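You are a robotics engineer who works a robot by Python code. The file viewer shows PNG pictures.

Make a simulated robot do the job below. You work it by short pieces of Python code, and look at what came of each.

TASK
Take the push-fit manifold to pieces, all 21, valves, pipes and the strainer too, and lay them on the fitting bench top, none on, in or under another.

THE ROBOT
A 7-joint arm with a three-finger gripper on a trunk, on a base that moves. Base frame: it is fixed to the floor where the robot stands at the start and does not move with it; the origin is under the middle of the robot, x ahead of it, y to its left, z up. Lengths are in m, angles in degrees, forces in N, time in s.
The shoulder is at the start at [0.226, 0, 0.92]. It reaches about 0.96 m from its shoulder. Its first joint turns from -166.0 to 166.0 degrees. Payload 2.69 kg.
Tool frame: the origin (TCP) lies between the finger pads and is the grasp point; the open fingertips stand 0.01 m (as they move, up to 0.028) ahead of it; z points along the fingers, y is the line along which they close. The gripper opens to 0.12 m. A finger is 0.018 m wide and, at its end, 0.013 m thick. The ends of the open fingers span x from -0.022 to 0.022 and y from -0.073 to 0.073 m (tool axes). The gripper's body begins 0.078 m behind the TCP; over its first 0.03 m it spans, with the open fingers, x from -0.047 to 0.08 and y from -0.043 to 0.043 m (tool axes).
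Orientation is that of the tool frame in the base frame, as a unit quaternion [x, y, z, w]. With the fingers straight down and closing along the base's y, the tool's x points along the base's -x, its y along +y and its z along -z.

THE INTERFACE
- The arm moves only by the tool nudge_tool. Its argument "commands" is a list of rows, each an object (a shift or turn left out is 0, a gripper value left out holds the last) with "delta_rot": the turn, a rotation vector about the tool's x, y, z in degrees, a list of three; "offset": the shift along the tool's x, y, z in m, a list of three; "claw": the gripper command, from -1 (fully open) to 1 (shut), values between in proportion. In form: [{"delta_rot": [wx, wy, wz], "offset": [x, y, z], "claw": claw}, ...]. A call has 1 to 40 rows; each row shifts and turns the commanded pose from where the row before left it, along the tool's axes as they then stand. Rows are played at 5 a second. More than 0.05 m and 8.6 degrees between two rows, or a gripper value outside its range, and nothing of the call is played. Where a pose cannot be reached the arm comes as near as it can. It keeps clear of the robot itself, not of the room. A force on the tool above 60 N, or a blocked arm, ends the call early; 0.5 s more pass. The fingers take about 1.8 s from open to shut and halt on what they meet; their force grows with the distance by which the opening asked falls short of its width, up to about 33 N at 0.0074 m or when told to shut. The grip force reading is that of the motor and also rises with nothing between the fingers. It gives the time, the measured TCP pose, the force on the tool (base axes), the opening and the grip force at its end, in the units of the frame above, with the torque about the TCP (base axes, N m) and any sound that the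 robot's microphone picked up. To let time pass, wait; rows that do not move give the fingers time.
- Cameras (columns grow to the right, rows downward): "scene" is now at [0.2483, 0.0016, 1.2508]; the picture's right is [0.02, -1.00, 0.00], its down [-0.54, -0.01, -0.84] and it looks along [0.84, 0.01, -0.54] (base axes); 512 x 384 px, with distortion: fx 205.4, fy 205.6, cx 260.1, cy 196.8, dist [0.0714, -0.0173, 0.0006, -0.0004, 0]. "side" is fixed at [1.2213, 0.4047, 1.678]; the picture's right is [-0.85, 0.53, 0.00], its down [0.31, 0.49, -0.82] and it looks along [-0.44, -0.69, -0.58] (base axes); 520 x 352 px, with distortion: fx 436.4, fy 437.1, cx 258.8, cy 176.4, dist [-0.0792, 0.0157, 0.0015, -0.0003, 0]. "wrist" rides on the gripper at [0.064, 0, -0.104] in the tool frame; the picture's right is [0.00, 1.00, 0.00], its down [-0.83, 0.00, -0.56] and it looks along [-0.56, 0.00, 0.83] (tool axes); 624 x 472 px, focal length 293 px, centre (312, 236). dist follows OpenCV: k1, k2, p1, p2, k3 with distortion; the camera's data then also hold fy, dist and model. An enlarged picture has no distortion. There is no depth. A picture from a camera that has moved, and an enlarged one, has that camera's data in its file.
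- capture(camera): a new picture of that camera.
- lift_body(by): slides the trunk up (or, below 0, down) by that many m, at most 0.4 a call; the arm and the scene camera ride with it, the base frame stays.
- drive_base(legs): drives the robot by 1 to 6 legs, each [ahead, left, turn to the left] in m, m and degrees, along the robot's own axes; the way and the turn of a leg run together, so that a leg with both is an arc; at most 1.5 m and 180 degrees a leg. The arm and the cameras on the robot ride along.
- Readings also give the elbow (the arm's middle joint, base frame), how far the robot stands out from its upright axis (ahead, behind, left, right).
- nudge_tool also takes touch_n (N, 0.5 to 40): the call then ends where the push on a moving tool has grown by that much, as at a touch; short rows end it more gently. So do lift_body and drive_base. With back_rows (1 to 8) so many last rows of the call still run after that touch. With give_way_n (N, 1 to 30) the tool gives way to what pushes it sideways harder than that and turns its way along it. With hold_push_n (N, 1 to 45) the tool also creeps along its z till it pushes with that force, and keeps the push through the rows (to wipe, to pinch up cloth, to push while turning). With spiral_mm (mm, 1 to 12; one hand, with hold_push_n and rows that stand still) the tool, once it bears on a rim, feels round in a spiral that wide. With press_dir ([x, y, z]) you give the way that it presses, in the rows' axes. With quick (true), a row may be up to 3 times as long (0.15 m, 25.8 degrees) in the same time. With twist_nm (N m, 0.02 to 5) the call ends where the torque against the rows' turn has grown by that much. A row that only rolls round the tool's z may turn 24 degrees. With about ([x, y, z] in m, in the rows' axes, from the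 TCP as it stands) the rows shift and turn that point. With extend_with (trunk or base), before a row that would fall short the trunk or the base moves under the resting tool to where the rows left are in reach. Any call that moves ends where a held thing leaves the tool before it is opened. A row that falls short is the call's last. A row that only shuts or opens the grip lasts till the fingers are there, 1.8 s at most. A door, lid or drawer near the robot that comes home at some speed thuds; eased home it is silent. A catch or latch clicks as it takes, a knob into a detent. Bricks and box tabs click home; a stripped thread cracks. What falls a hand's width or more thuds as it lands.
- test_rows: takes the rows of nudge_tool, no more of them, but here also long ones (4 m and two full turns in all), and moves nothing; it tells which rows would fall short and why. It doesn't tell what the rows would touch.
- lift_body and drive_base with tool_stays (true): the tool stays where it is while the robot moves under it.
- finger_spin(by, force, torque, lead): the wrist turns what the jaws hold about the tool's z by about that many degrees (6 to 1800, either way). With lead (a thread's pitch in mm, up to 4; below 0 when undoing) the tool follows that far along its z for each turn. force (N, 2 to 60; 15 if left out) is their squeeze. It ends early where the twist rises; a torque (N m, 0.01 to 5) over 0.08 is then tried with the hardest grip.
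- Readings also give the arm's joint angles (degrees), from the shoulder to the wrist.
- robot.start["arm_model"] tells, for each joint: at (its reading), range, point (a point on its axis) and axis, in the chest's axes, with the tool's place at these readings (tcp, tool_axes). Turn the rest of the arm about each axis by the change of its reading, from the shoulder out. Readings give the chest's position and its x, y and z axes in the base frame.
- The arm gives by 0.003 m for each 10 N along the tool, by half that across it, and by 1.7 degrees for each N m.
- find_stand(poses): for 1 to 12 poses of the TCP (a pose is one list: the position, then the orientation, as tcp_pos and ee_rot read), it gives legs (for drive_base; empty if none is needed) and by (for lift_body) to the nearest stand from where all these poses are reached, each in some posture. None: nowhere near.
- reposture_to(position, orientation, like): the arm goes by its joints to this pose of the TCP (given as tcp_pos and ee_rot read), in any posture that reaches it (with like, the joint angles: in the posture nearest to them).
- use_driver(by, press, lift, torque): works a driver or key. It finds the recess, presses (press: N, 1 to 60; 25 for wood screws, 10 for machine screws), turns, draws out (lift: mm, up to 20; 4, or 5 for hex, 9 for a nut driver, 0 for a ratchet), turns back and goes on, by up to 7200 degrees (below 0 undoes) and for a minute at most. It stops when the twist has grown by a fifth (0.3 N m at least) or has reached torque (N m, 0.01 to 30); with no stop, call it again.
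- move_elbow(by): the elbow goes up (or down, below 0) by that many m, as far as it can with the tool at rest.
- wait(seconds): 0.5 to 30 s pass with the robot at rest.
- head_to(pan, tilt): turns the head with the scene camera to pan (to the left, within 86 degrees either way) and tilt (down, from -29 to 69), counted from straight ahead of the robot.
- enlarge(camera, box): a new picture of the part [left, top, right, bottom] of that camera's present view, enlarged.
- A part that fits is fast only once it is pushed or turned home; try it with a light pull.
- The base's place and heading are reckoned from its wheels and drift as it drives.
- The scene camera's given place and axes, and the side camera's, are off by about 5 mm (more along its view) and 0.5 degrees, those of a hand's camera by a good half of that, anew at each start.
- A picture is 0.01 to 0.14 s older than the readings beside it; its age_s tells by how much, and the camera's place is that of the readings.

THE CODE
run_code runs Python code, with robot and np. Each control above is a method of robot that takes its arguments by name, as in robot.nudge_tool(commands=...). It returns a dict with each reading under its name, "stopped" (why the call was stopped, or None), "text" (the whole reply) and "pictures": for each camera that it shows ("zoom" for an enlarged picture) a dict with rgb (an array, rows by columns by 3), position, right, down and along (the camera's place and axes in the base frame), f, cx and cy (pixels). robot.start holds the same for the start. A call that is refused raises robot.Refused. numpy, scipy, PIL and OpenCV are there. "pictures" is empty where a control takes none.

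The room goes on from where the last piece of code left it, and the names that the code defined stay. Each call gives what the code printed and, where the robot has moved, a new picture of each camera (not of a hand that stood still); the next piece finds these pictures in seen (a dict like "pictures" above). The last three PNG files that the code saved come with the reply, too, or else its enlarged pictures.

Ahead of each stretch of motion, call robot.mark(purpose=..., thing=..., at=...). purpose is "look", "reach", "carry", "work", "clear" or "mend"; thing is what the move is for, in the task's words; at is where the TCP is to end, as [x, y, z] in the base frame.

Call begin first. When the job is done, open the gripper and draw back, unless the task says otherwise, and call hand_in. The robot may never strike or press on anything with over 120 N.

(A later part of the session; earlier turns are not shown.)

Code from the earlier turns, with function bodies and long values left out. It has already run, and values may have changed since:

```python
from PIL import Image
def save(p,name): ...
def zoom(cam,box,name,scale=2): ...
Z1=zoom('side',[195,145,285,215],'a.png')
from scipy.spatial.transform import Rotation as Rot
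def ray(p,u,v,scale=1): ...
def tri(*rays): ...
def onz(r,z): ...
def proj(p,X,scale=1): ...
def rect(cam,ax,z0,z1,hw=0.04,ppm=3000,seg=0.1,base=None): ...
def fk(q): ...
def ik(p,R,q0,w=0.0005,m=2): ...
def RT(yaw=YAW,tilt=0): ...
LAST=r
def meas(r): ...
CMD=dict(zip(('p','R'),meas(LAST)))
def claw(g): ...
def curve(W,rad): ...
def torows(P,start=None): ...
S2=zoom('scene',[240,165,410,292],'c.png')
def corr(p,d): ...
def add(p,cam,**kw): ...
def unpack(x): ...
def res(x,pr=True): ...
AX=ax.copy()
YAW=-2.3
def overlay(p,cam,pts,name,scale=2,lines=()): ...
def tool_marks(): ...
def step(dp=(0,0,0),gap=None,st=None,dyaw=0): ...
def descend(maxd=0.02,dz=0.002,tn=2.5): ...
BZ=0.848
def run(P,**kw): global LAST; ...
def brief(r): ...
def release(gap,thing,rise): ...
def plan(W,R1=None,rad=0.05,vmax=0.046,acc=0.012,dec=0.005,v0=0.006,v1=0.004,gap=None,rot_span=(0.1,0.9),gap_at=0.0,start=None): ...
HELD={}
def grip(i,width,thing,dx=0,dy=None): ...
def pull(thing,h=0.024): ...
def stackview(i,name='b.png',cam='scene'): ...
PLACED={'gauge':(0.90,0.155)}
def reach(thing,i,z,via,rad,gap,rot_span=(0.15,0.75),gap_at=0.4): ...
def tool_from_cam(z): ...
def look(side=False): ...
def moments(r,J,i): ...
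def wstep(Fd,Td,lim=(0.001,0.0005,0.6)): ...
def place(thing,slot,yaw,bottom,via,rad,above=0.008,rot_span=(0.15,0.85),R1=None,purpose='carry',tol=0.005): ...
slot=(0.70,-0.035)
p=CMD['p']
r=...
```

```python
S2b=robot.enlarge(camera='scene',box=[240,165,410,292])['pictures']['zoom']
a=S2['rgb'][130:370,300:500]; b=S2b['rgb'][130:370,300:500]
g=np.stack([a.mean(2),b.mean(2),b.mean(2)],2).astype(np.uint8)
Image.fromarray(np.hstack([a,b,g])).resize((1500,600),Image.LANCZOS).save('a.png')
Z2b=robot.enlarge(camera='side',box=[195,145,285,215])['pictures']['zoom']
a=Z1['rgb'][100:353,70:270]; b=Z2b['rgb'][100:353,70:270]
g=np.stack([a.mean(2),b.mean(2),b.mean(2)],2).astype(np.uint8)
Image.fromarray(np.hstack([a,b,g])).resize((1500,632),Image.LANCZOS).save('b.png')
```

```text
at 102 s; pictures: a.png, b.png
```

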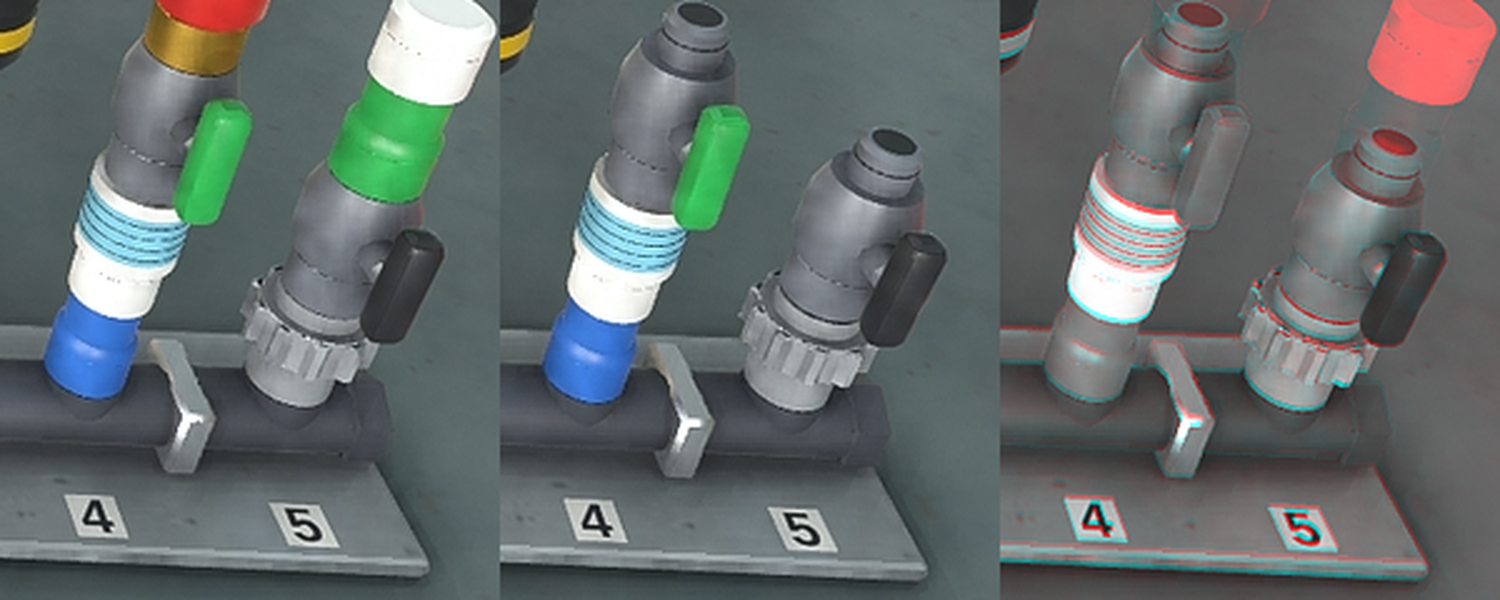

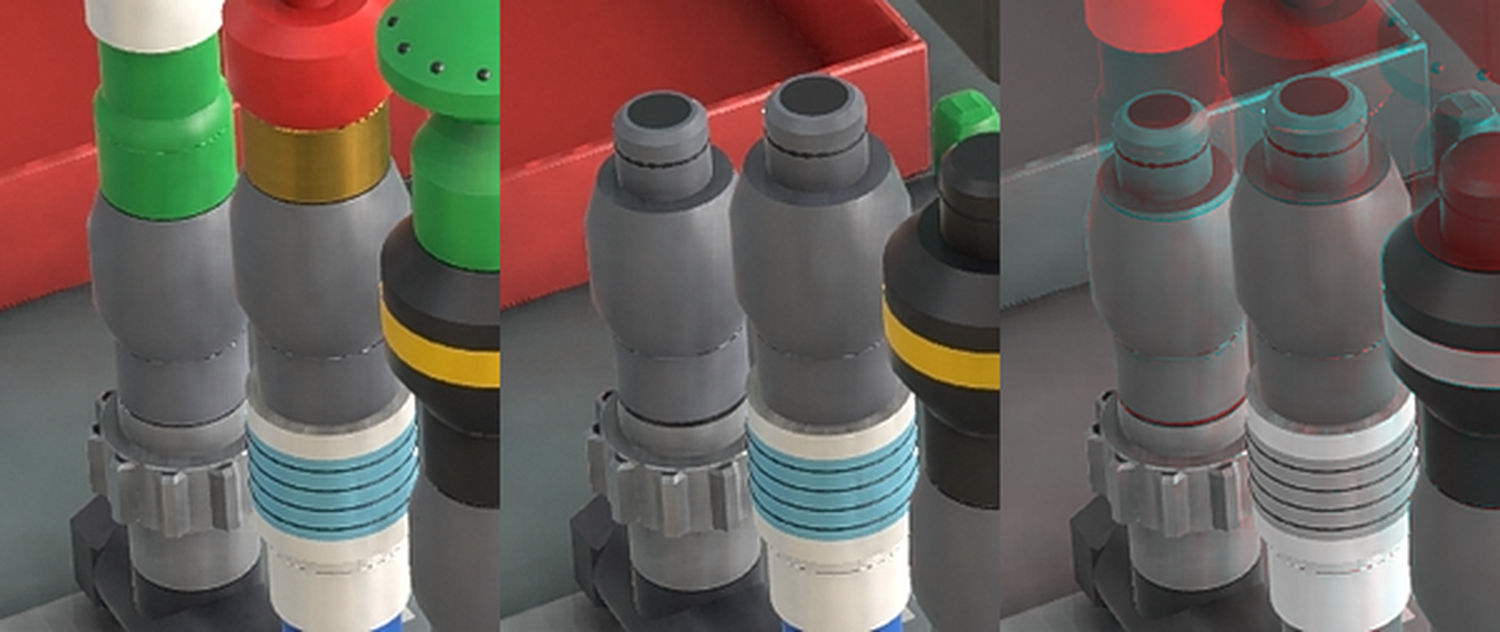

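```python
robot.mark(purpose='mend',thing='push the grey pipe with the check valve back on the blue valve',at=[*AX[1],1.066])
r=run([step([0,0,-d]) for d in (0.005,0.011,0.017,0.021,0.023)],touch_n=6)
for k in range(6):
    r=run([step([0,0,-0.0013])])
    if r['contact_force'][2]>7 or r['stopped']: break
```

```text
t 103.3 tcp [ 0.8174 -0.232   1.0664] d(mm) [-0.3 -0.8 -0.6] drot [-0.35 -0.22 -0.11] F [1.7, 0.6, 1.9] T [-0.02, -0.02, 0.03] gap 0.0345 grip 30.2 q7 120.2 elbow [0.6279, 0.0606, 1.1944] 
    ['heard: snap']
t 103.6 tcp [ 0.8174 -0.2319  1.0664] d(mm) [-0.3 -0.7  0.7] drot [-0.35 -0.22 -0.11] F [0.6, -1.3, 4.5] T [0.02, -0.07, 0.01] gap 0.0345 grip 29.6 q7 120.2 elbow [0.6308, 0.0606, 1.197] 
t 103.9 tcp [ 0.8174 -0.2319  1.0664] d(mm) [-0.3 -0.7  2. ] drot [-0.35 -0.22 -0.11] F [0.8, 0.5, 4.5] T [0.02, -0.04, 0.0] gap 0.0345 grip 30.1 q7 120.2 elbow [0.6308, 0.0606, 1.197] 
t 104.5 tcp [ 0.8177 -0.2321  1.0663] d(mm) [ 0.  -0.9  3.2] drot [-0.34  0.01 -0.22] F [0.0, 0.5, 8.8] T [0.0, -0.01, -0.02] gap 0.0345 grip 29.8 q7 120.2 elbow [0.6308, 0.0606, 1.197]
at 105 s; pictures: scene, wrist, side
```

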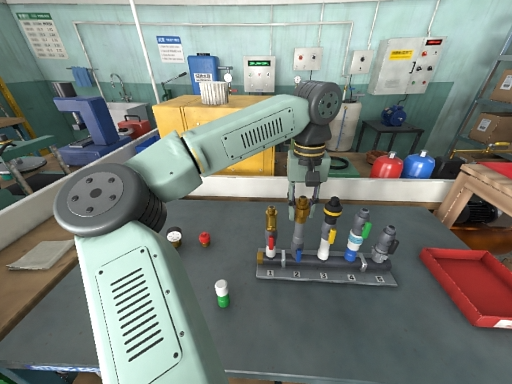

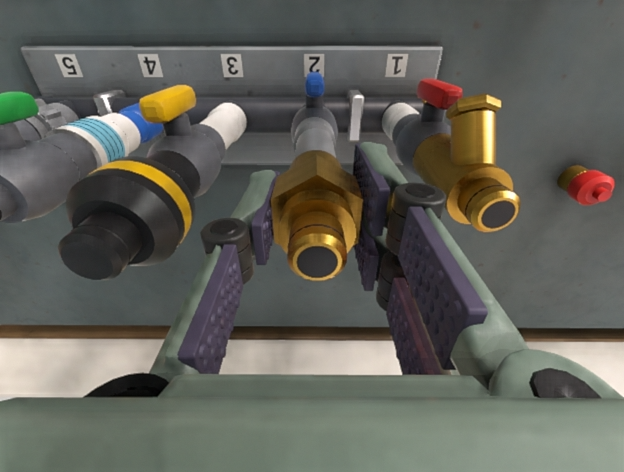

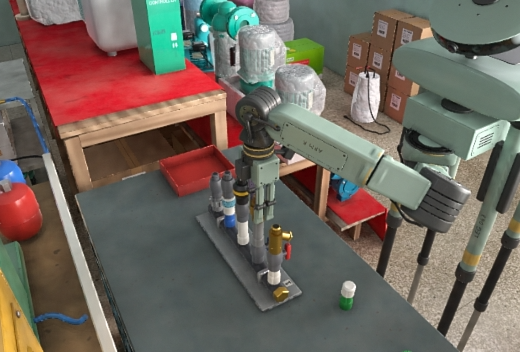

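```python
robot.mark(purpose='work',thing='pull the brass check valve off its joint',at=[AX[1][0],AX[1][1]+0.006,1.08])
JB=[0.899,0.955,1.029]
def lean(deg,pz,dz=0,i=1,st=None):
    st=st or CMD
    Q=Rot.from_euler('x',-deg,degrees=True).as_matrix(); c=np.array([*AX[i],pz])
    return dict(p=c+Q@(st['p']-c)+np.array([0,0,dz]),R=Q@st['R'],claw=st['claw'])
r=run([lean(0.7,0.92,0.003)]); print('      M',moments(r,JB,1))
for k in range(5):
    r=run([lean(0.6,0.92)]); print('      M',moments(r,JB,1))
    if r['contact_force'][1]<-3.8 or 'heard' in r['text']: break
stackview(1)
```

```text
t 105.0 tcp [ 0.8172 -0.2298  1.0667] d(mm) [-0.5 -0.3  0.6] drot [-0.34 -0.21 -0.22] F [0.3, -1.9, 2.2] T [-0.03, 0.0, 0.02] gap 0.0345 grip 29.9 q7 120.4 elbow [0.6276, 0.0642, 1.1922] 
      M [[0.29, 0.05], [0.18, 0.03], [0.04, 0.01]]
t 105.6 tcp [ 0.8167 -0.2294  1.0666] d(mm) [-1.  -1.4  0.6] drot [-0.19  0.14 -0.22] F [1.5, -1.0, -0.4] T [-0.05, -0.12, -0.01] gap 0.0345 grip 29.6 q7 120.6 elbow [0.6249, 0.0608, 1.1913] 
      M [[0.12, 0.13], [0.06, 0.05], [-0.01, -0.06]]
t 106.2 tcp [ 0.817  -0.228   1.0676] d(mm) [-0.7 -1.6  1.6] drot [-0.16  0.15 -0.22] F [-0.1, -1.5, 0.7] T [-0.05, -0.02, 0.0] gap 0.0345 grip 30.2 q7 120.8 elbow [0.6263, 0.0665, 1.1927] 
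      M [[0.2, -0.04], [0.12, -0.03], [0.01, -0.02]]
t 106.6 tcp [ 0.8166 -0.2252  1.0658] d(mm) [-1.1 -0.3 -0.1] drot [-0.36  0.17 -0.23] F [0.4, -2.1, -0.3] T [-0.11, 0.01, -0.01] gap 0.0345 grip 30.3 q7 121.1 elbow [0.624, 0.073, 1.1909] 
      M [[0.24, 0.08], [0.12, 0.05], [-0.03, 0.02]]
t 107.1 tcp [ 0.8169 -0.2236  1.0674] d(mm) [-0.8 -0.2  1.5] drot [-0.22  0.06 -0.22] F [0.0, -1.4, 3.1] T [0.0, 0.01, -0.03] gap 0.0345 grip 29.8 q7 121.1 elbow [0.6234, 0.0723, 1.1838] 
      M [[0.24, 0.01], [0.16, 0.01], [0.05, 0.01]]
t 107.6 tcp [ 0.8163 -0.2231  1.0658] d(mm) [-1.4 -1.2  0. ] drot [-0.31 -0.04 -0.22] F [0.6, -2.7, 2.5] T [-0.1, -0.01, 0.05] gap 0.0345 grip 29.9 q7 121.3 elbow [0.6221, 0.0752, 1.1859] 
      M [[0.35, 0.09], [0.2, 0.06], [-0.0, 0.01]]
at 108 s; pictures: scene, wrist, side, b.png
```

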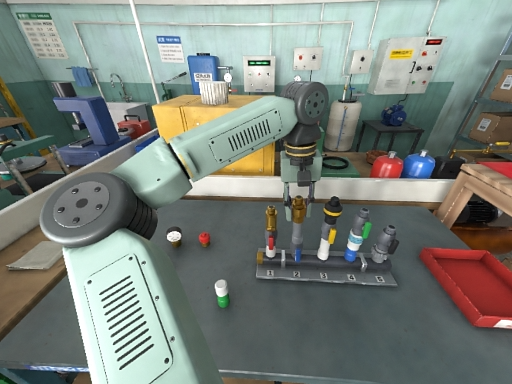

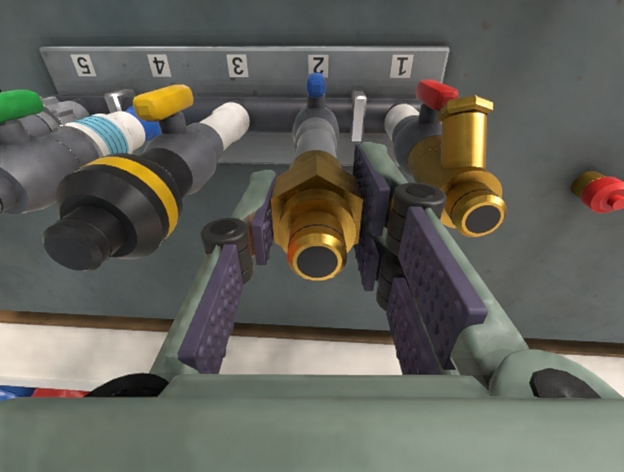

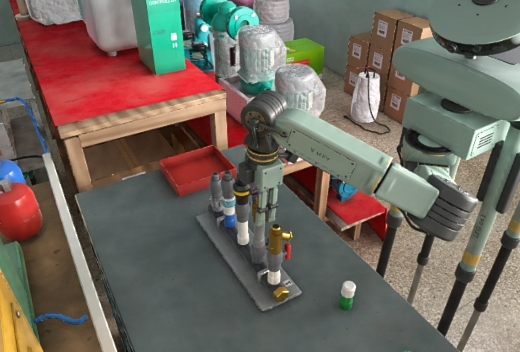

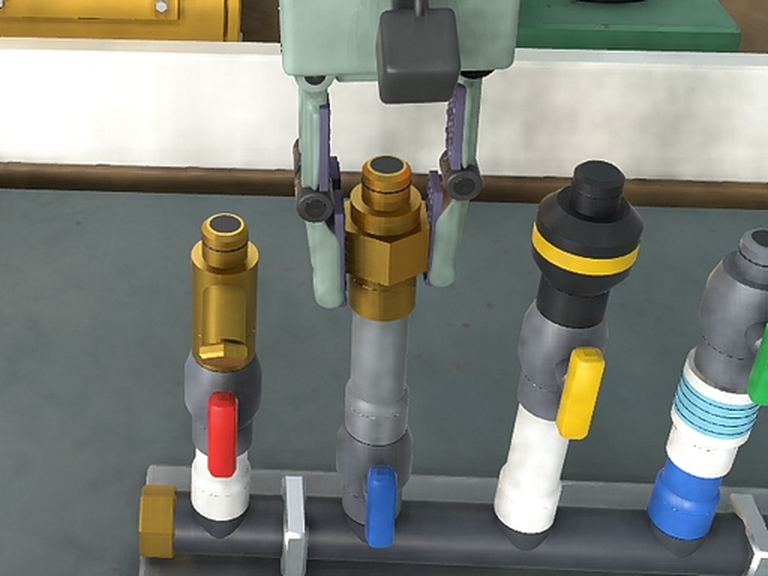

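```python
for k in range(3):
    r=run([lean(0.6,0.925,0.0004)]); print('      M',moments(r,JB,1))
    if r['contact_force'][1]<-4.2 or 'heard' in r['text']: break
if 'heard' not in r['text']:
    for k in range(14):
        up=-CMD['R'][:,2]
        r=run([step(up*(0.0012 if r['contact_force'][2]>-8 else 0.0007))]); print('      M',moments(r,JB,1))
        if 'heard' in r['text'] or r['stopped'] or r['contact_force'][2]<-26: break
stackview(1)
```

```text
t 108.2 tcp [ 0.8163 -0.2232  1.0666] d(mm) [-1.4 -2.8  0.6] drot [-0.17  0.08 -0.23] F [0.4, -2.7, 0.9] T [-0.07, -0.01, 0.07] gap 0.0345 grip 29.9 q7 121.4 elbow [0.6222, 0.0775, 1.1842] 
      M [[0.38, 0.06], [0.23, 0.03], [0.03, 0.01]]
t 108.8 tcp [ 0.8168 -0.2193  1.0676] d(mm) [-0.9 -0.4  1.3] drot [-0.48  0.1  -0.11] F [0.0, -2.5, 0.1] T [-0.12, 0.04, 0.02] gap 0.0345 grip 29.7 q7 121.6 elbow [0.6174, 0.0799, 1.1813] 
      M [[0.3, 0.04], [0.16, 0.04], [-0.02, 0.04]]
t 109.3 tcp [ 0.8183 -0.2187  1.0672] d(mm) [ 0.6 -1.3  0.6] drot [-0.12 -0.    0.01] F [-0.9, -3.0, 0.0] T [-0.06, -0.01, -0.03] gap 0.0345 grip 30.6 q7 121.8 elbow [0.6192, 0.0811, 1.18] 
      M [[0.44, -0.16], [0.28, -0.11], [0.05, -0.04]]
t 109.7 tcp [ 0.8178 -0.2185  1.0673] d(mm) [ 0.1 -1.2 -0.5] drot [-0.36 -0.23 -0.1 ] F [0.7, -3.2, -2.4] T [-0.1, -0.07, 0.02] gap 0.0345 grip 30.3 q7 121.7 elbow [0.6169, 0.0822, 1.1783] 
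      M [[0.44, 0.05], [0.26, 0.01], [0.02, -0.04]]
t 110.1 tcp [ 0.8182 -0.2182  1.0673] d(mm) [ 0.5 -1.  -1.7] drot [-0.34  0.    0.01] F [0.9, -3.4, -6.6] T [-0.18, -0.05, 0.0] gap 0.0345 grip 30.5 q7 121.8 elbow [0.6173, 0.0845, 1.18] 
      M [[0.39, 0.1], [0.2, 0.05], [-0.05, -0.02]]
t 110.5 tcp [ 0.8181 -0.2183  1.0674] d(mm) [ 0.4 -1.2 -2.8] drot [-0.23  0.    0.01] F [0.6, -2.3, -10.3] T [-0.03, -0.04, -0.04] gap 0.0345 grip 30.1 q7 121.7 elbow [0.6214, 0.0839, 1.1805] 
      M [[0.36, 0.06], [0.23, 0.03], [0.06, -0.02]]
t 111.0 tcp [ 0.8183 -0.2188  1.0675] d(mm) [ 0.6 -1.8 -3.4] drot [ 0.    0.22 -0.  ] F [0.2, -1.3, -10.5] T [0.03, 0.01, -0.01] gap 0.0345 grip 30.0 q7 121.7 elbow [0.6213, 0.0814, 1.1819] 
      M [[0.25, 0.04], [0.18, 0.03], [0.08, 0.02]]
t 111.7 tcp [ 0.8186 -0.2194  1.0674] d(mm) [ 0.9 -2.5 -4.2] drot [0.   0.11 0.  ] F [-0.8, -2.3, -14.2] T [0.03, 0.02, -0.01] gap 0.0345 grip 29.7 q7 121.7 elbow [0.6213, 0.0814, 1.1819] 
      M [[0.42, -0.11], [0.29, -0.07], [0.12, -0.01]]
t 112.3 tcp [ 0.8165 -0.2182  1.0733] d(mm) [-1.2 -1.3  1.1] drot [-0.11  0.22 -0.23] F [-1.0, 0.2, -1.8] T [-0.06, 0.04, -0.04] gap 0.0345 grip 30.1 q7 122.0 elbow [0.6197, 0.0812, 1.1838] 
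    ['heard: pop']
      M [[-0.09, -0.13], [-0.08, -0.08], [-0.07, -0.0]]
at 112 s; pictures: scene, wrist, side, b.png
```

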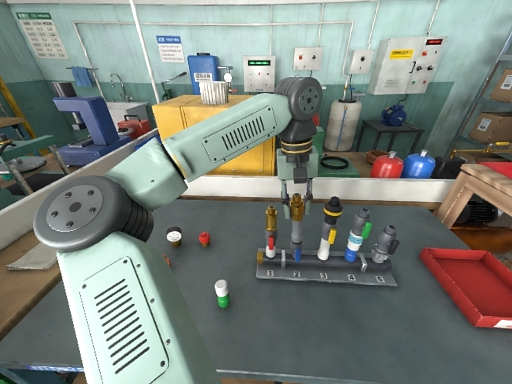

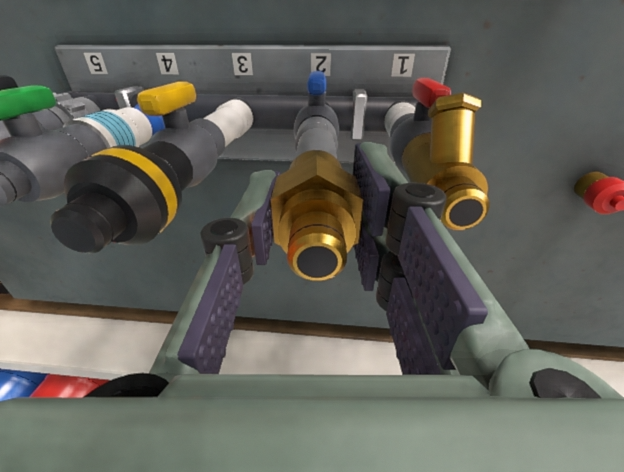

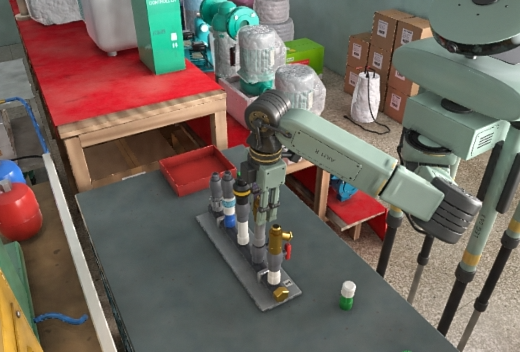

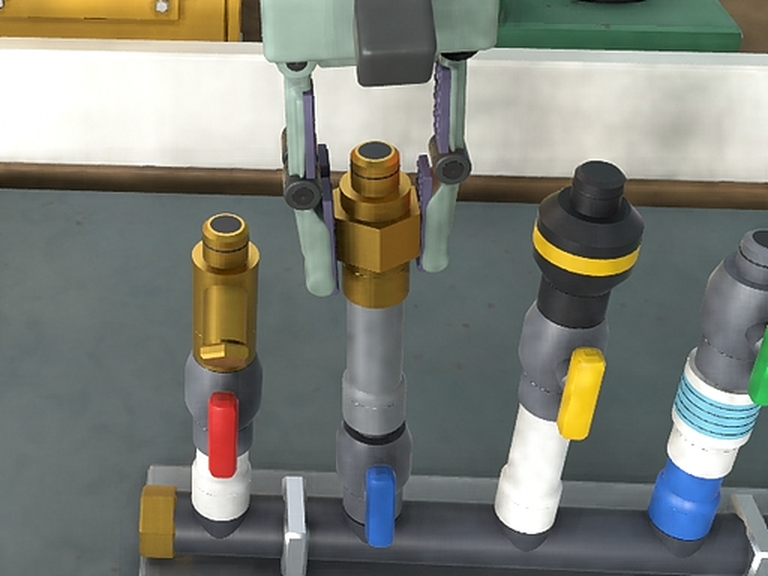

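```python
robot.mark(purpose='mend',thing='seat the grey pipe upright again',at=[*AX[1],1.066])
P=plan([[AX[1][0],AX[1][1]+0.004,1.0675],[AX[1][0],AX[1][1]-0.001,1.0645]],R1=RT(YAW),rad=0.003,vmax=0.004,v0=0.002,v1=0.002,rot_span=(0,1))
r=run(P); print('      M',moments(r,JB,1))
stackview(1)
```

```text
t 113.7 tcp [ 0.8168 -0.2337  1.0678] d(mm) [-0.9 -0.9  3.3] drot [ 0.12  0.11 -0.11] F [-0.5, 0.4, 7.0] T [0.03, -0.02, -0.05] gap 0.0345 grip 30.5 q7 120.0 elbow [0.6299, 0.0576, 1.1947] 
    ['heard: snap']
      M [[-0.04, -0.1], [-0.02, -0.08], [0.01, -0.04]]
at 114 s; pictures: scene, wrist, side, b.png
```

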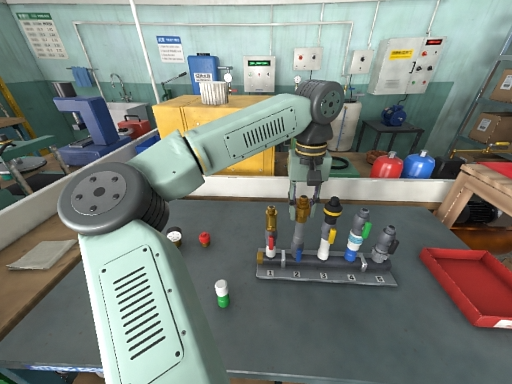

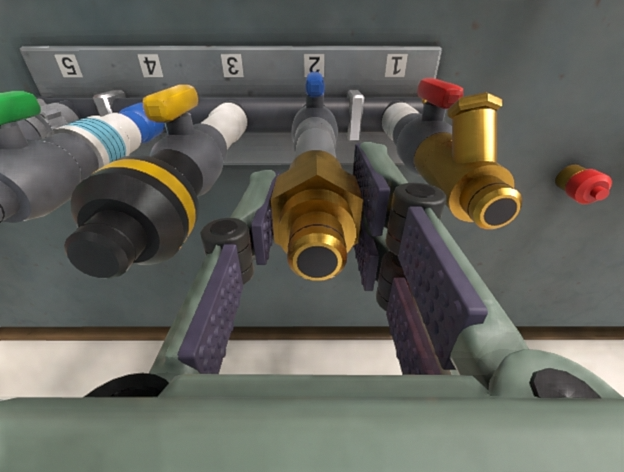

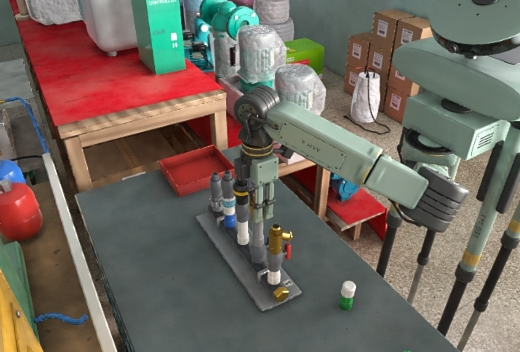

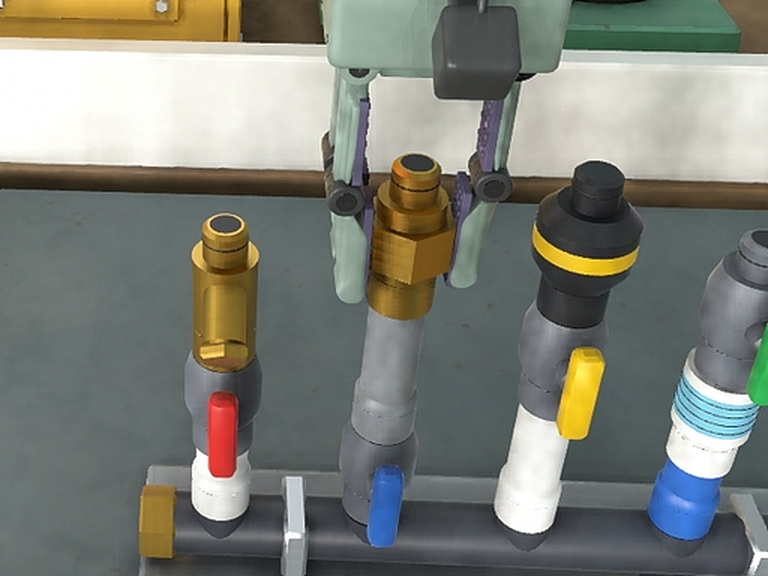

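```python
robot.mark(purpose='work',thing='tug the brass check valve off its joint',at=[*AX[1],1.114])
a=step([0,0.0005,0.0495]); r=run([a,a],quick=True)
stackview(1)
```

```text
t 114.6 tcp [ 0.8185 -0.2347  1.1133] d(mm) [ 0.8 -2.4 -0.7] drot [-0.11  0.12 -0.11] F [-0.3, 0.7, -1.7] T [0.05, -0.01, -0.01] gap 0.0345 grip 30.6 q7 122.0 elbow [0.6235, 0.0444, 1.2172] 
    ['heard: pop']
at 115 s; pictures: scene, wrist, side, b.png
```

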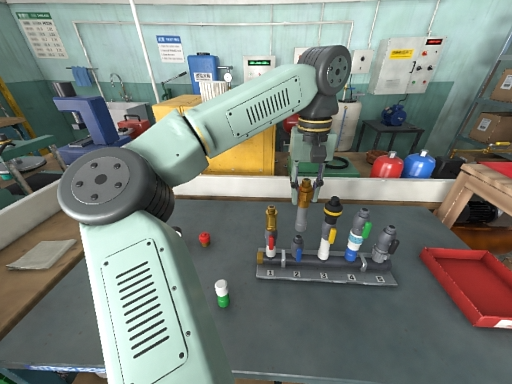

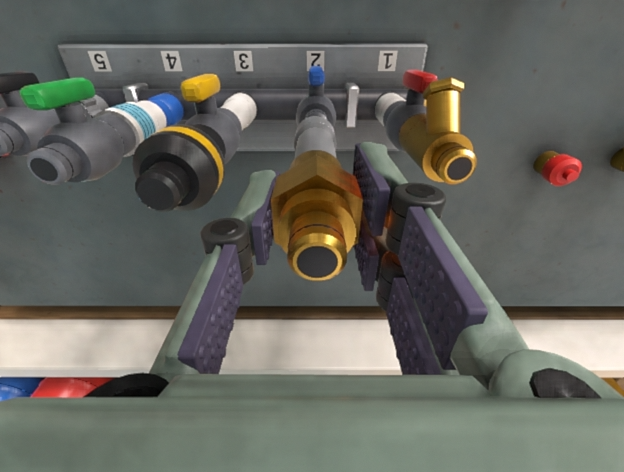

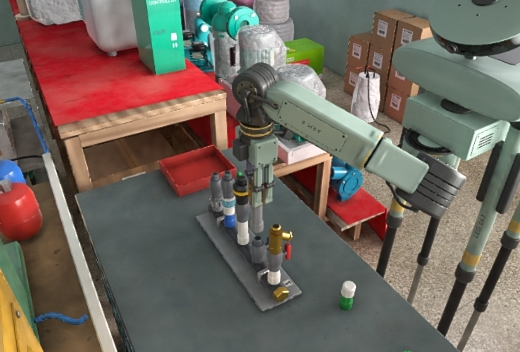

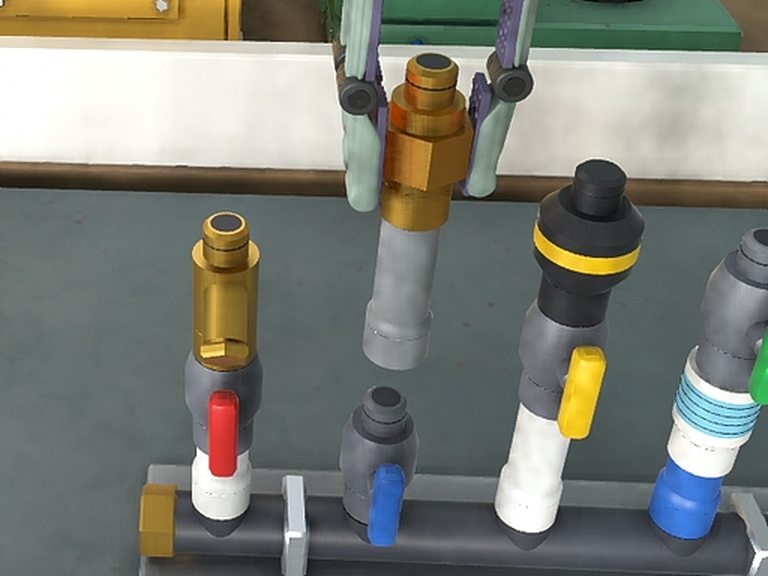

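```python
HELD['z0']=1.067
p=CMD['p']; slot=(0.68,-0.15)
place('grey pipe with the check valve',slot,YAW,0.947,[[0.73,p[1]+0.005,1.118],[*slot,1.05]],[0.05,0.05],purpose='mend')
look(True)
```

```text
t 117.0 tcp [ 0.6775 -0.1512  0.9758] d(mm) [-2.5 -1.2 -0.2] drot [-0.11  0.12 -0.11] F [-0.4, 0.4, -1.9] T [-0.01, -0.02, 0.0] gap 0.0345 grip 30.3 q7 112.4 elbow [0.529, 0.1696, 1.1344] 
t 118.7 tcp [ 0.6787 -0.15    0.9683] d(mm) [-1.3  0.   0. ] drot [-0.11  0.   -0.11] F [0.2, 0.1, -1.8] T [0.01, 0.0, 0.0] gap 0.0345 grip 30.1 q7 112.1 elbow [0.5301, 0.1706, 1.1334] STOP stopped in row 6: the force on the tool changed by as much as was aske
touch height error mm 0.3
at 119 s; pictures: scene, wrist, side, a.png, b.png, c.png
```

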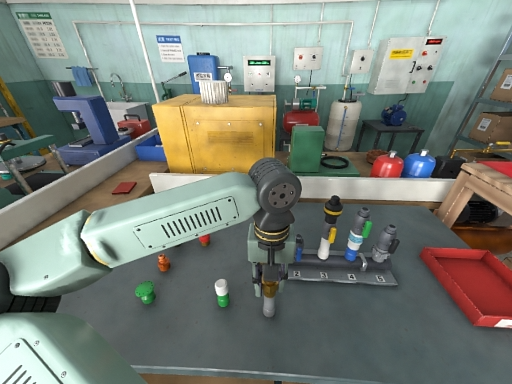

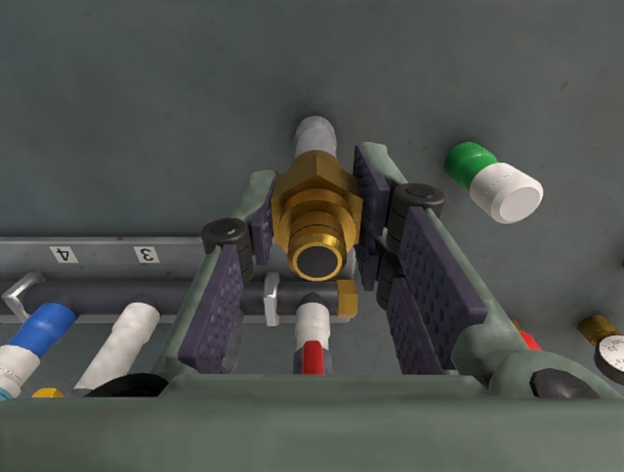

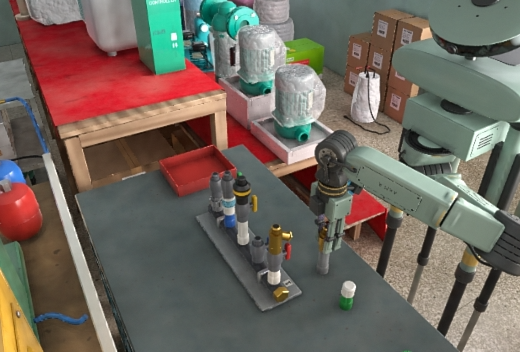

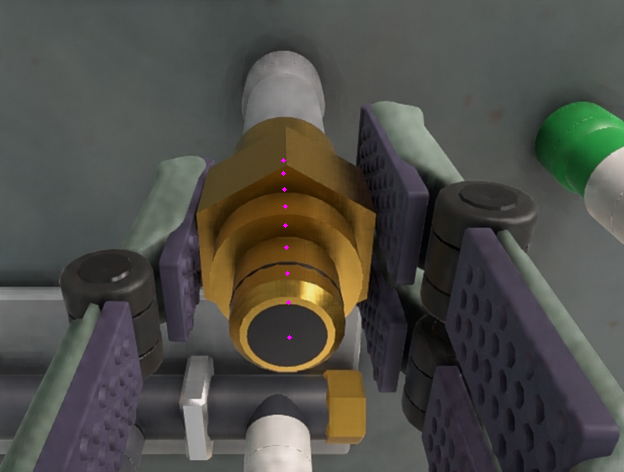

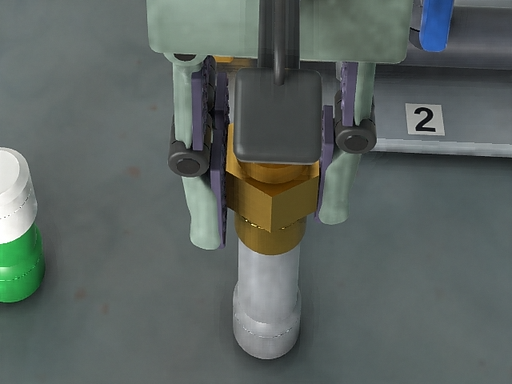

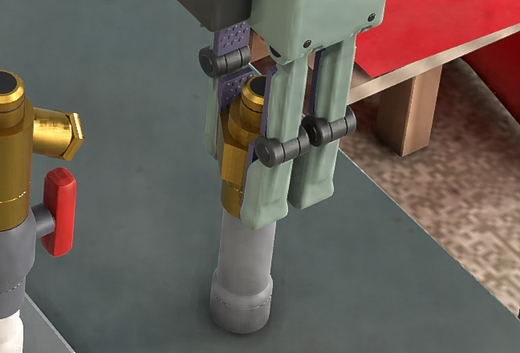

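```python
robot.mark(purpose='clear',thing='grey pipe with the check valve',at=list(CMD['p']+[0,0,0.07]))
a=step([0,0,-0.0008],gap=0.04); b=step(gap=0.058,st=a); r=run([a,b,b])
look()
```

```text
t 120.1 tcp [ 0.6785 -0.1496  0.9674] d(mm) [-1.5  0.4 -0.1] drot [-0.11  0.   -0.11] F [1.0, 0.5, -0.1] T [0.02, 0.04, 0.02] gap 0.0576 grip 0.1 q7 112.3 elbow [0.5291, 0.1717, 1.1287] 
    ['mean force: [0.07, -0.1, -0.17]']
at 120 s; pictures: scene, wrist, side, a.png, b.png
```

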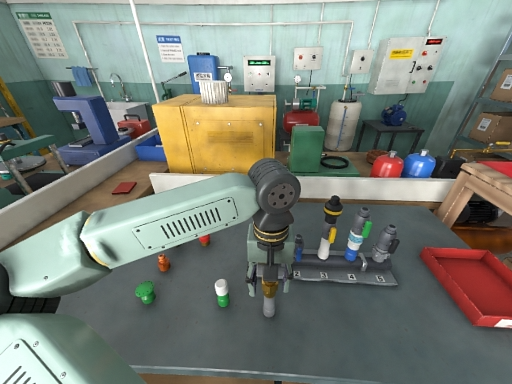

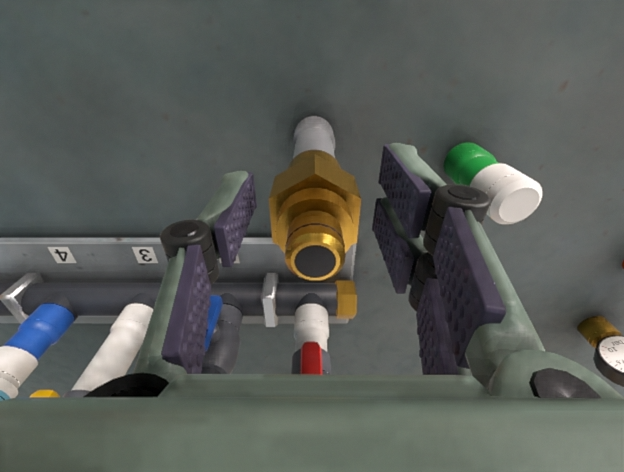

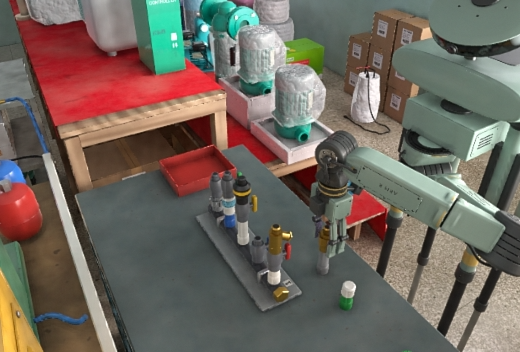

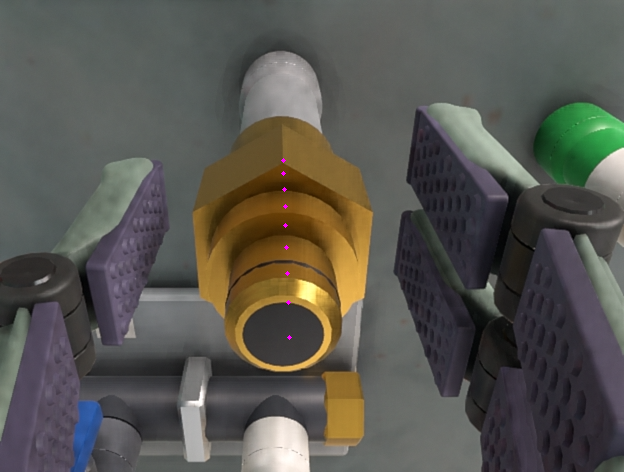

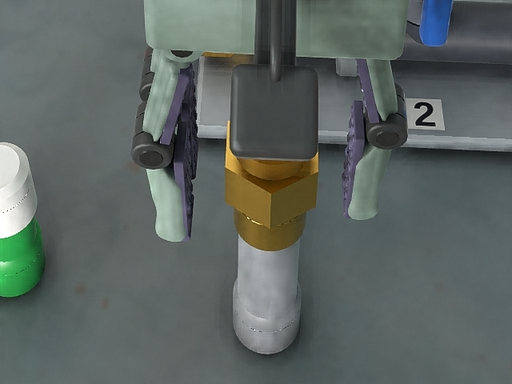

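```python
PAIR2=dict(p=meas(LAST)[0].copy(),cmd=CMD['p'].copy())
p=CMD['p']
reach('pressure regulator',2,1.066,[[p[0],p[1],1.08],[0.76,-0.265,1.138],[*AX[2],1.136]],[0.045,0.05,0.03],0.06,gap_at=0.3)
look()
```

```text
t 123.5 tcp [ 0.813  -0.3059  1.0656] d(mm) [-1.5  1.2 -0.4] drot [-0.11  0.12 -0.11] F [0.1, -0.9, -0.4] T [0.0, -0.02, 0.0] gap 0.0593 grip 0.2 q7 113.2 elbow [0.6608, 0.0057, 1.1973]
at 124 s; pictures: scene, wrist, side, a.png, b.png
```

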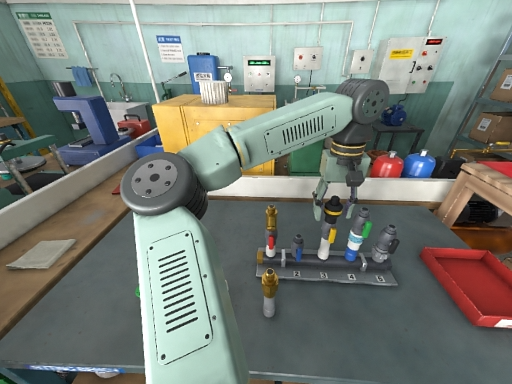

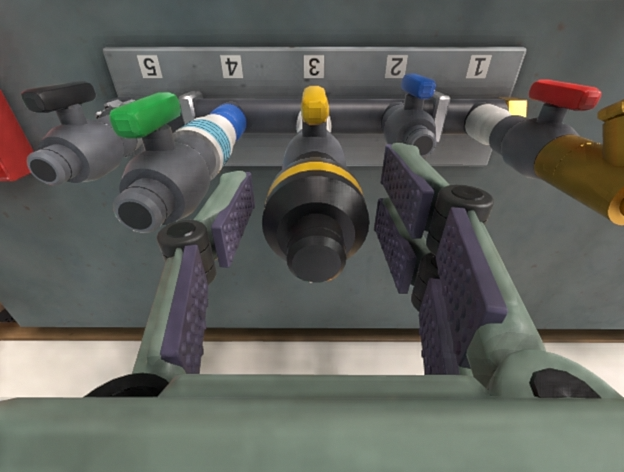

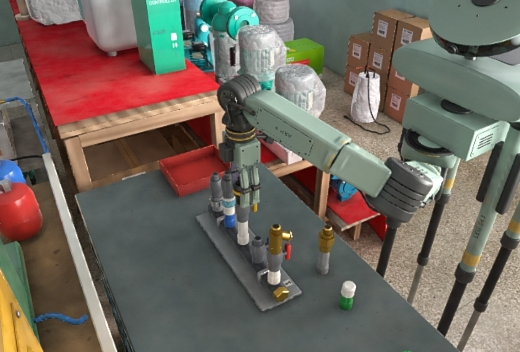

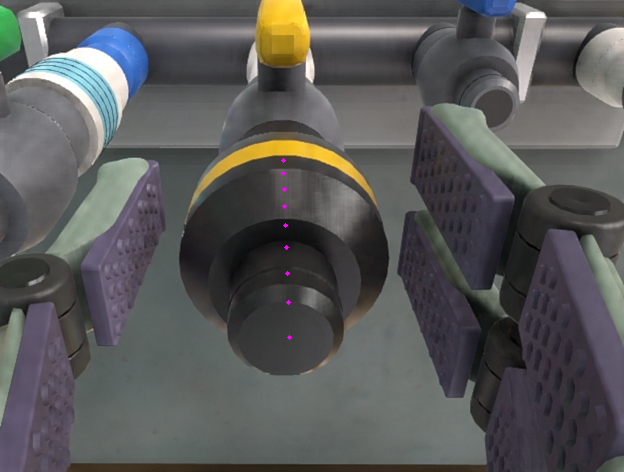

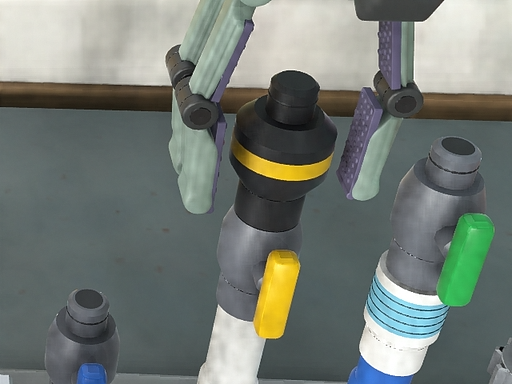

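```python
PEAK={}
def pullm(thing,h=0.024,fmax=28):
    z0=CMD['p'][2]
    robot.mark(purpose='work',thing='pull the %s off its joint'%thing,at=list(CMD['p']+[0,0,h]))
    log=[]; popped=False; F=LAST['contact_force'][2]
    for k in range(18):
        d=0.0022 if k==0 else (0.0012 if F>-6.5 else 0.0007)
        P=[step([0,0,d])]; r=robot.nudge_tool(commands=torows(P)); CMD.update(P[-1]); globals()['LAST']=r; F=r['contact_force'][2]
        log.append(F)
        if 'heard' in r['text']: popped=True; print([l for l in r['text'].split('\n') if 'heard' in l]); break
        if r['stopped'] or F<-fmax: break
    print('pull log',log); PEAK[thing]=min(log)
    if not popped: brief(r); return r
    rest=z0+h-CMD['p'][2]
    return run([step([0,0,rest*u]) for u in (0.2,0.55,1.0)])
r=grip(2,0.041,'pressure regulator',dy=-0.0004)
if abs(r['contact_force'][1])<6 and 0.037<r['finger_gap']<0.045: r=pullm('pressure regulator')
stackview(2)
```

```text
t 125.1 tcp [ 0.8141 -0.3068  1.0656] d(mm) [-0.4  0.7 -0.4] drot [-0.11  0.12 -0.11] F [0.7, -0.7, 0.4] T [0.02, 0.02, 0.01] gap 0.0402 grip 31.6 q7 113.0 elbow [0.6608, 0.0057, 1.1973] 
    ['mean force: [0.22, -0.53, 0.23]']
['heard: pop']
pull log [-8.5, -8.2, -10.2, -10.9, -0.1]
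t 128.3 tcp [ 0.8128 -0.3077  1.0891] d(mm) [-1.7 -0.2 -0.9] drot [-0.23  0.   -0.11] F [-0.1, -0.1, -0.8] T [-0.01, 0.03, 0.02] gap 0.0402 grip 31.4 q7 113.9 elbow [0.6595, -0.0033, 1.207]
at 128 s; pictures: scene, wrist, side, b.png
```

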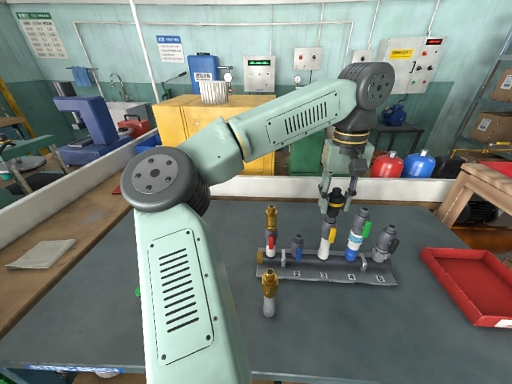

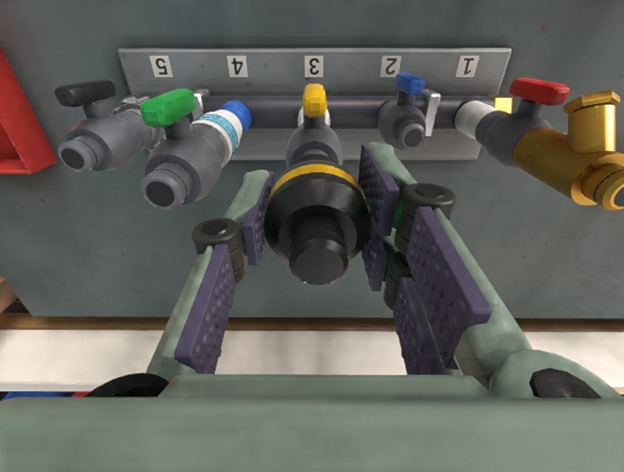

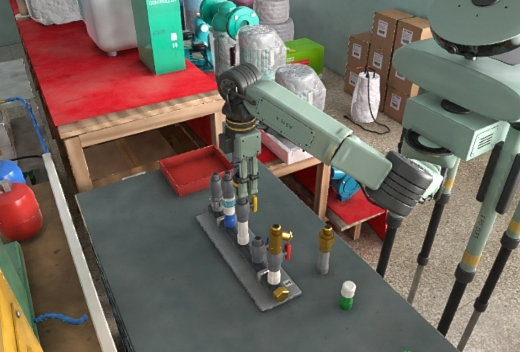

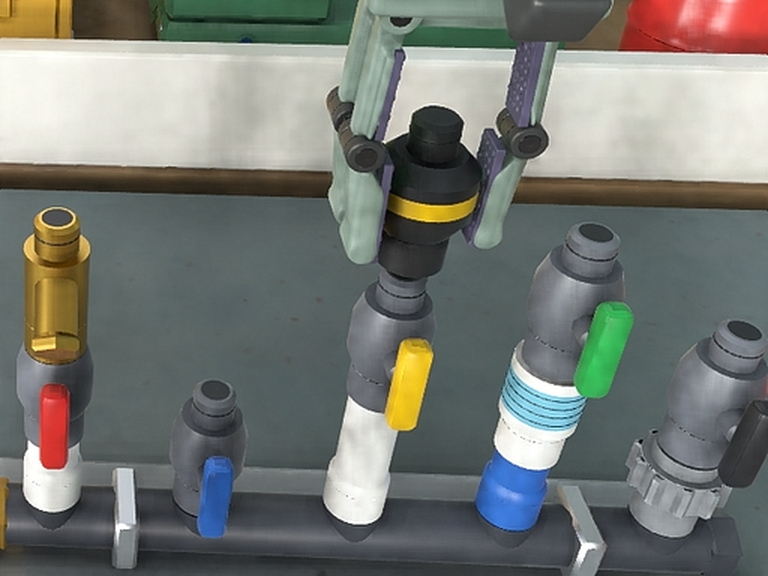

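```python
p=CMD['p']; slot=(0.805,0.06)
place('pressure regulator',slot,10,1.022,[[p[0],p[1],1.127],[0.812,-0.10,1.127],[*slot,1.0]],[0.03,0.05,0.07])
release(0.06,'pressure regulator',0.07)
p=CMD['p']
reach('strainer',0,1.034,[[p[0],p[1],1.01],[0.815,-0.09,1.108],[*AX[0],1.105]],[0.05,0.04,0.03],0.05)
look()
```

```text
t 131.8 tcp [0.8035 0.0594 0.8969] d(mm) [-1.5 -0.6 -2.7] drot [-0.12  0.1  -0.02] F [0.0, 0.3, 0.8] T [0.06, -0.01, 0.0] gap 0.0402 grip 31.3 q7 141.2 elbow [0.4771, 0.2035, 1.0881] 
t 133.3 tcp [0.8044 0.0589 0.8918] d(mm) [-0.6 -1.1  0. ] drot [-0.12  0.1  -0.02] F [0.2, 0.0, 0.3] T [0.04, -0.04, -0.01] gap 0.0402 grip 31.6 q7 141.1 elbow [0.476, 0.2036, 1.0866] STOP stopped in row 5: the force on the tool changed by as much as was aske
touch height error mm 0.2
t 134.1 tcp [0.8045 0.0588 0.8918] d(mm) [-0.5 -1.2  0. ] drot [-0.12  0.1  -0.02] F [1.0, 0.1, -0.4] T [0.0, 0.0, 0.02] gap 0.06 grip 0.0 q7 141.1 elbow [0.476, 0.2036, 1.0866] 
    ['mean force: [-0.06, -0.18, 0.1]']
t 137.6 tcp [ 0.8193 -0.1586  1.0352] d(mm) [-1.5 -2.   1.2] drot [0.   0.11 0.12] F [0.5, -0.9, 0.8] T [0.01, -0.01, 0.01] gap 0.0502 grip 0.1 q7 128.0 elbow [0.5893, 0.1092, 1.1867]
at 138 s; pictures: scene, wrist, side, a.png, b.png
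```

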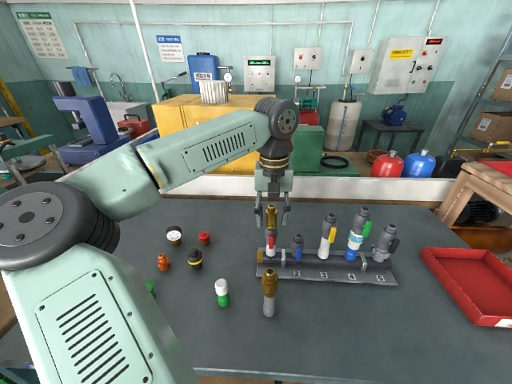

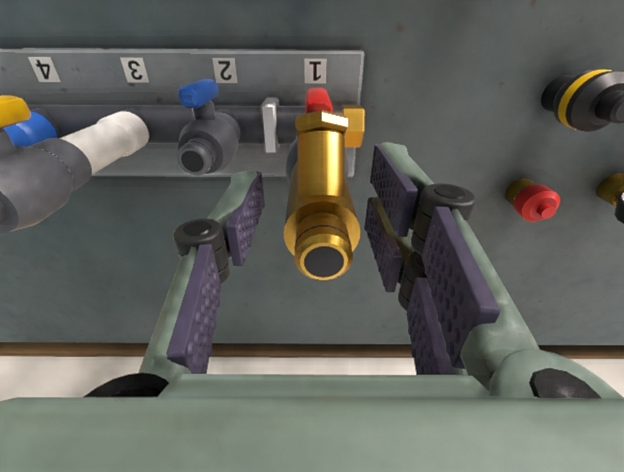

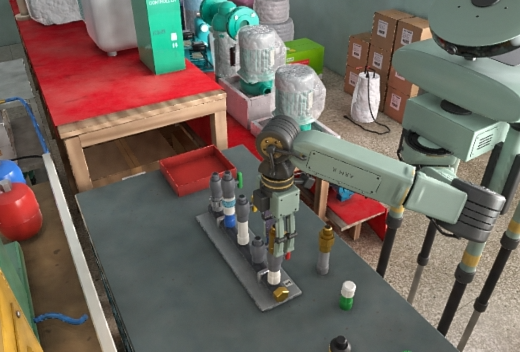

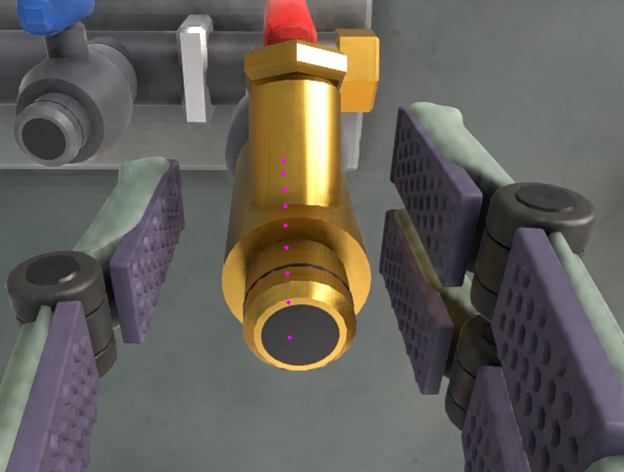

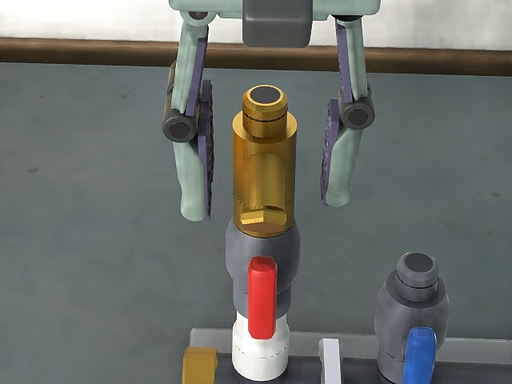

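```python
r=grip(0,0.028,'strainer',dy=0.0018)
if abs(r['contact_force'][1])<6 and 0.024<r['finger_gap']<0.033: r=pullm('strainer')
stackview(0)
```

```text
t 138.5 tcp [ 0.8193 -0.1583  1.0368] d(mm) [-1.5 -3.5  2.8] drot [-0.   -0.   -0.11] F [0.4, -0.1, 0.0] T [-0.01, 0.0, 0.12] gap 0.0287 grip 28.2 q7 128.6 elbow [0.5881, 0.1064, 1.1835] 
    ['mean force: [-0.03, -0.36, 0.28]']
['heard: pop']
pull log [-4.9, -8.6, -9.7, -12.5, -12.8, -1.1]
t 142.1 tcp [ 0.8191 -0.1559  1.0602] d(mm) [-1.7 -1.1  2.2] drot [-0.11  0.   -0.22] F [-0.5, 0.8, -1.5] T [0.03, -0.01, 0.0] gap 0.0287 grip 32.3 q7 129.9 elbow [0.5822, 0.1043, 1.1965]
at 142 s; pictures: scene, wrist, side, b.png
```

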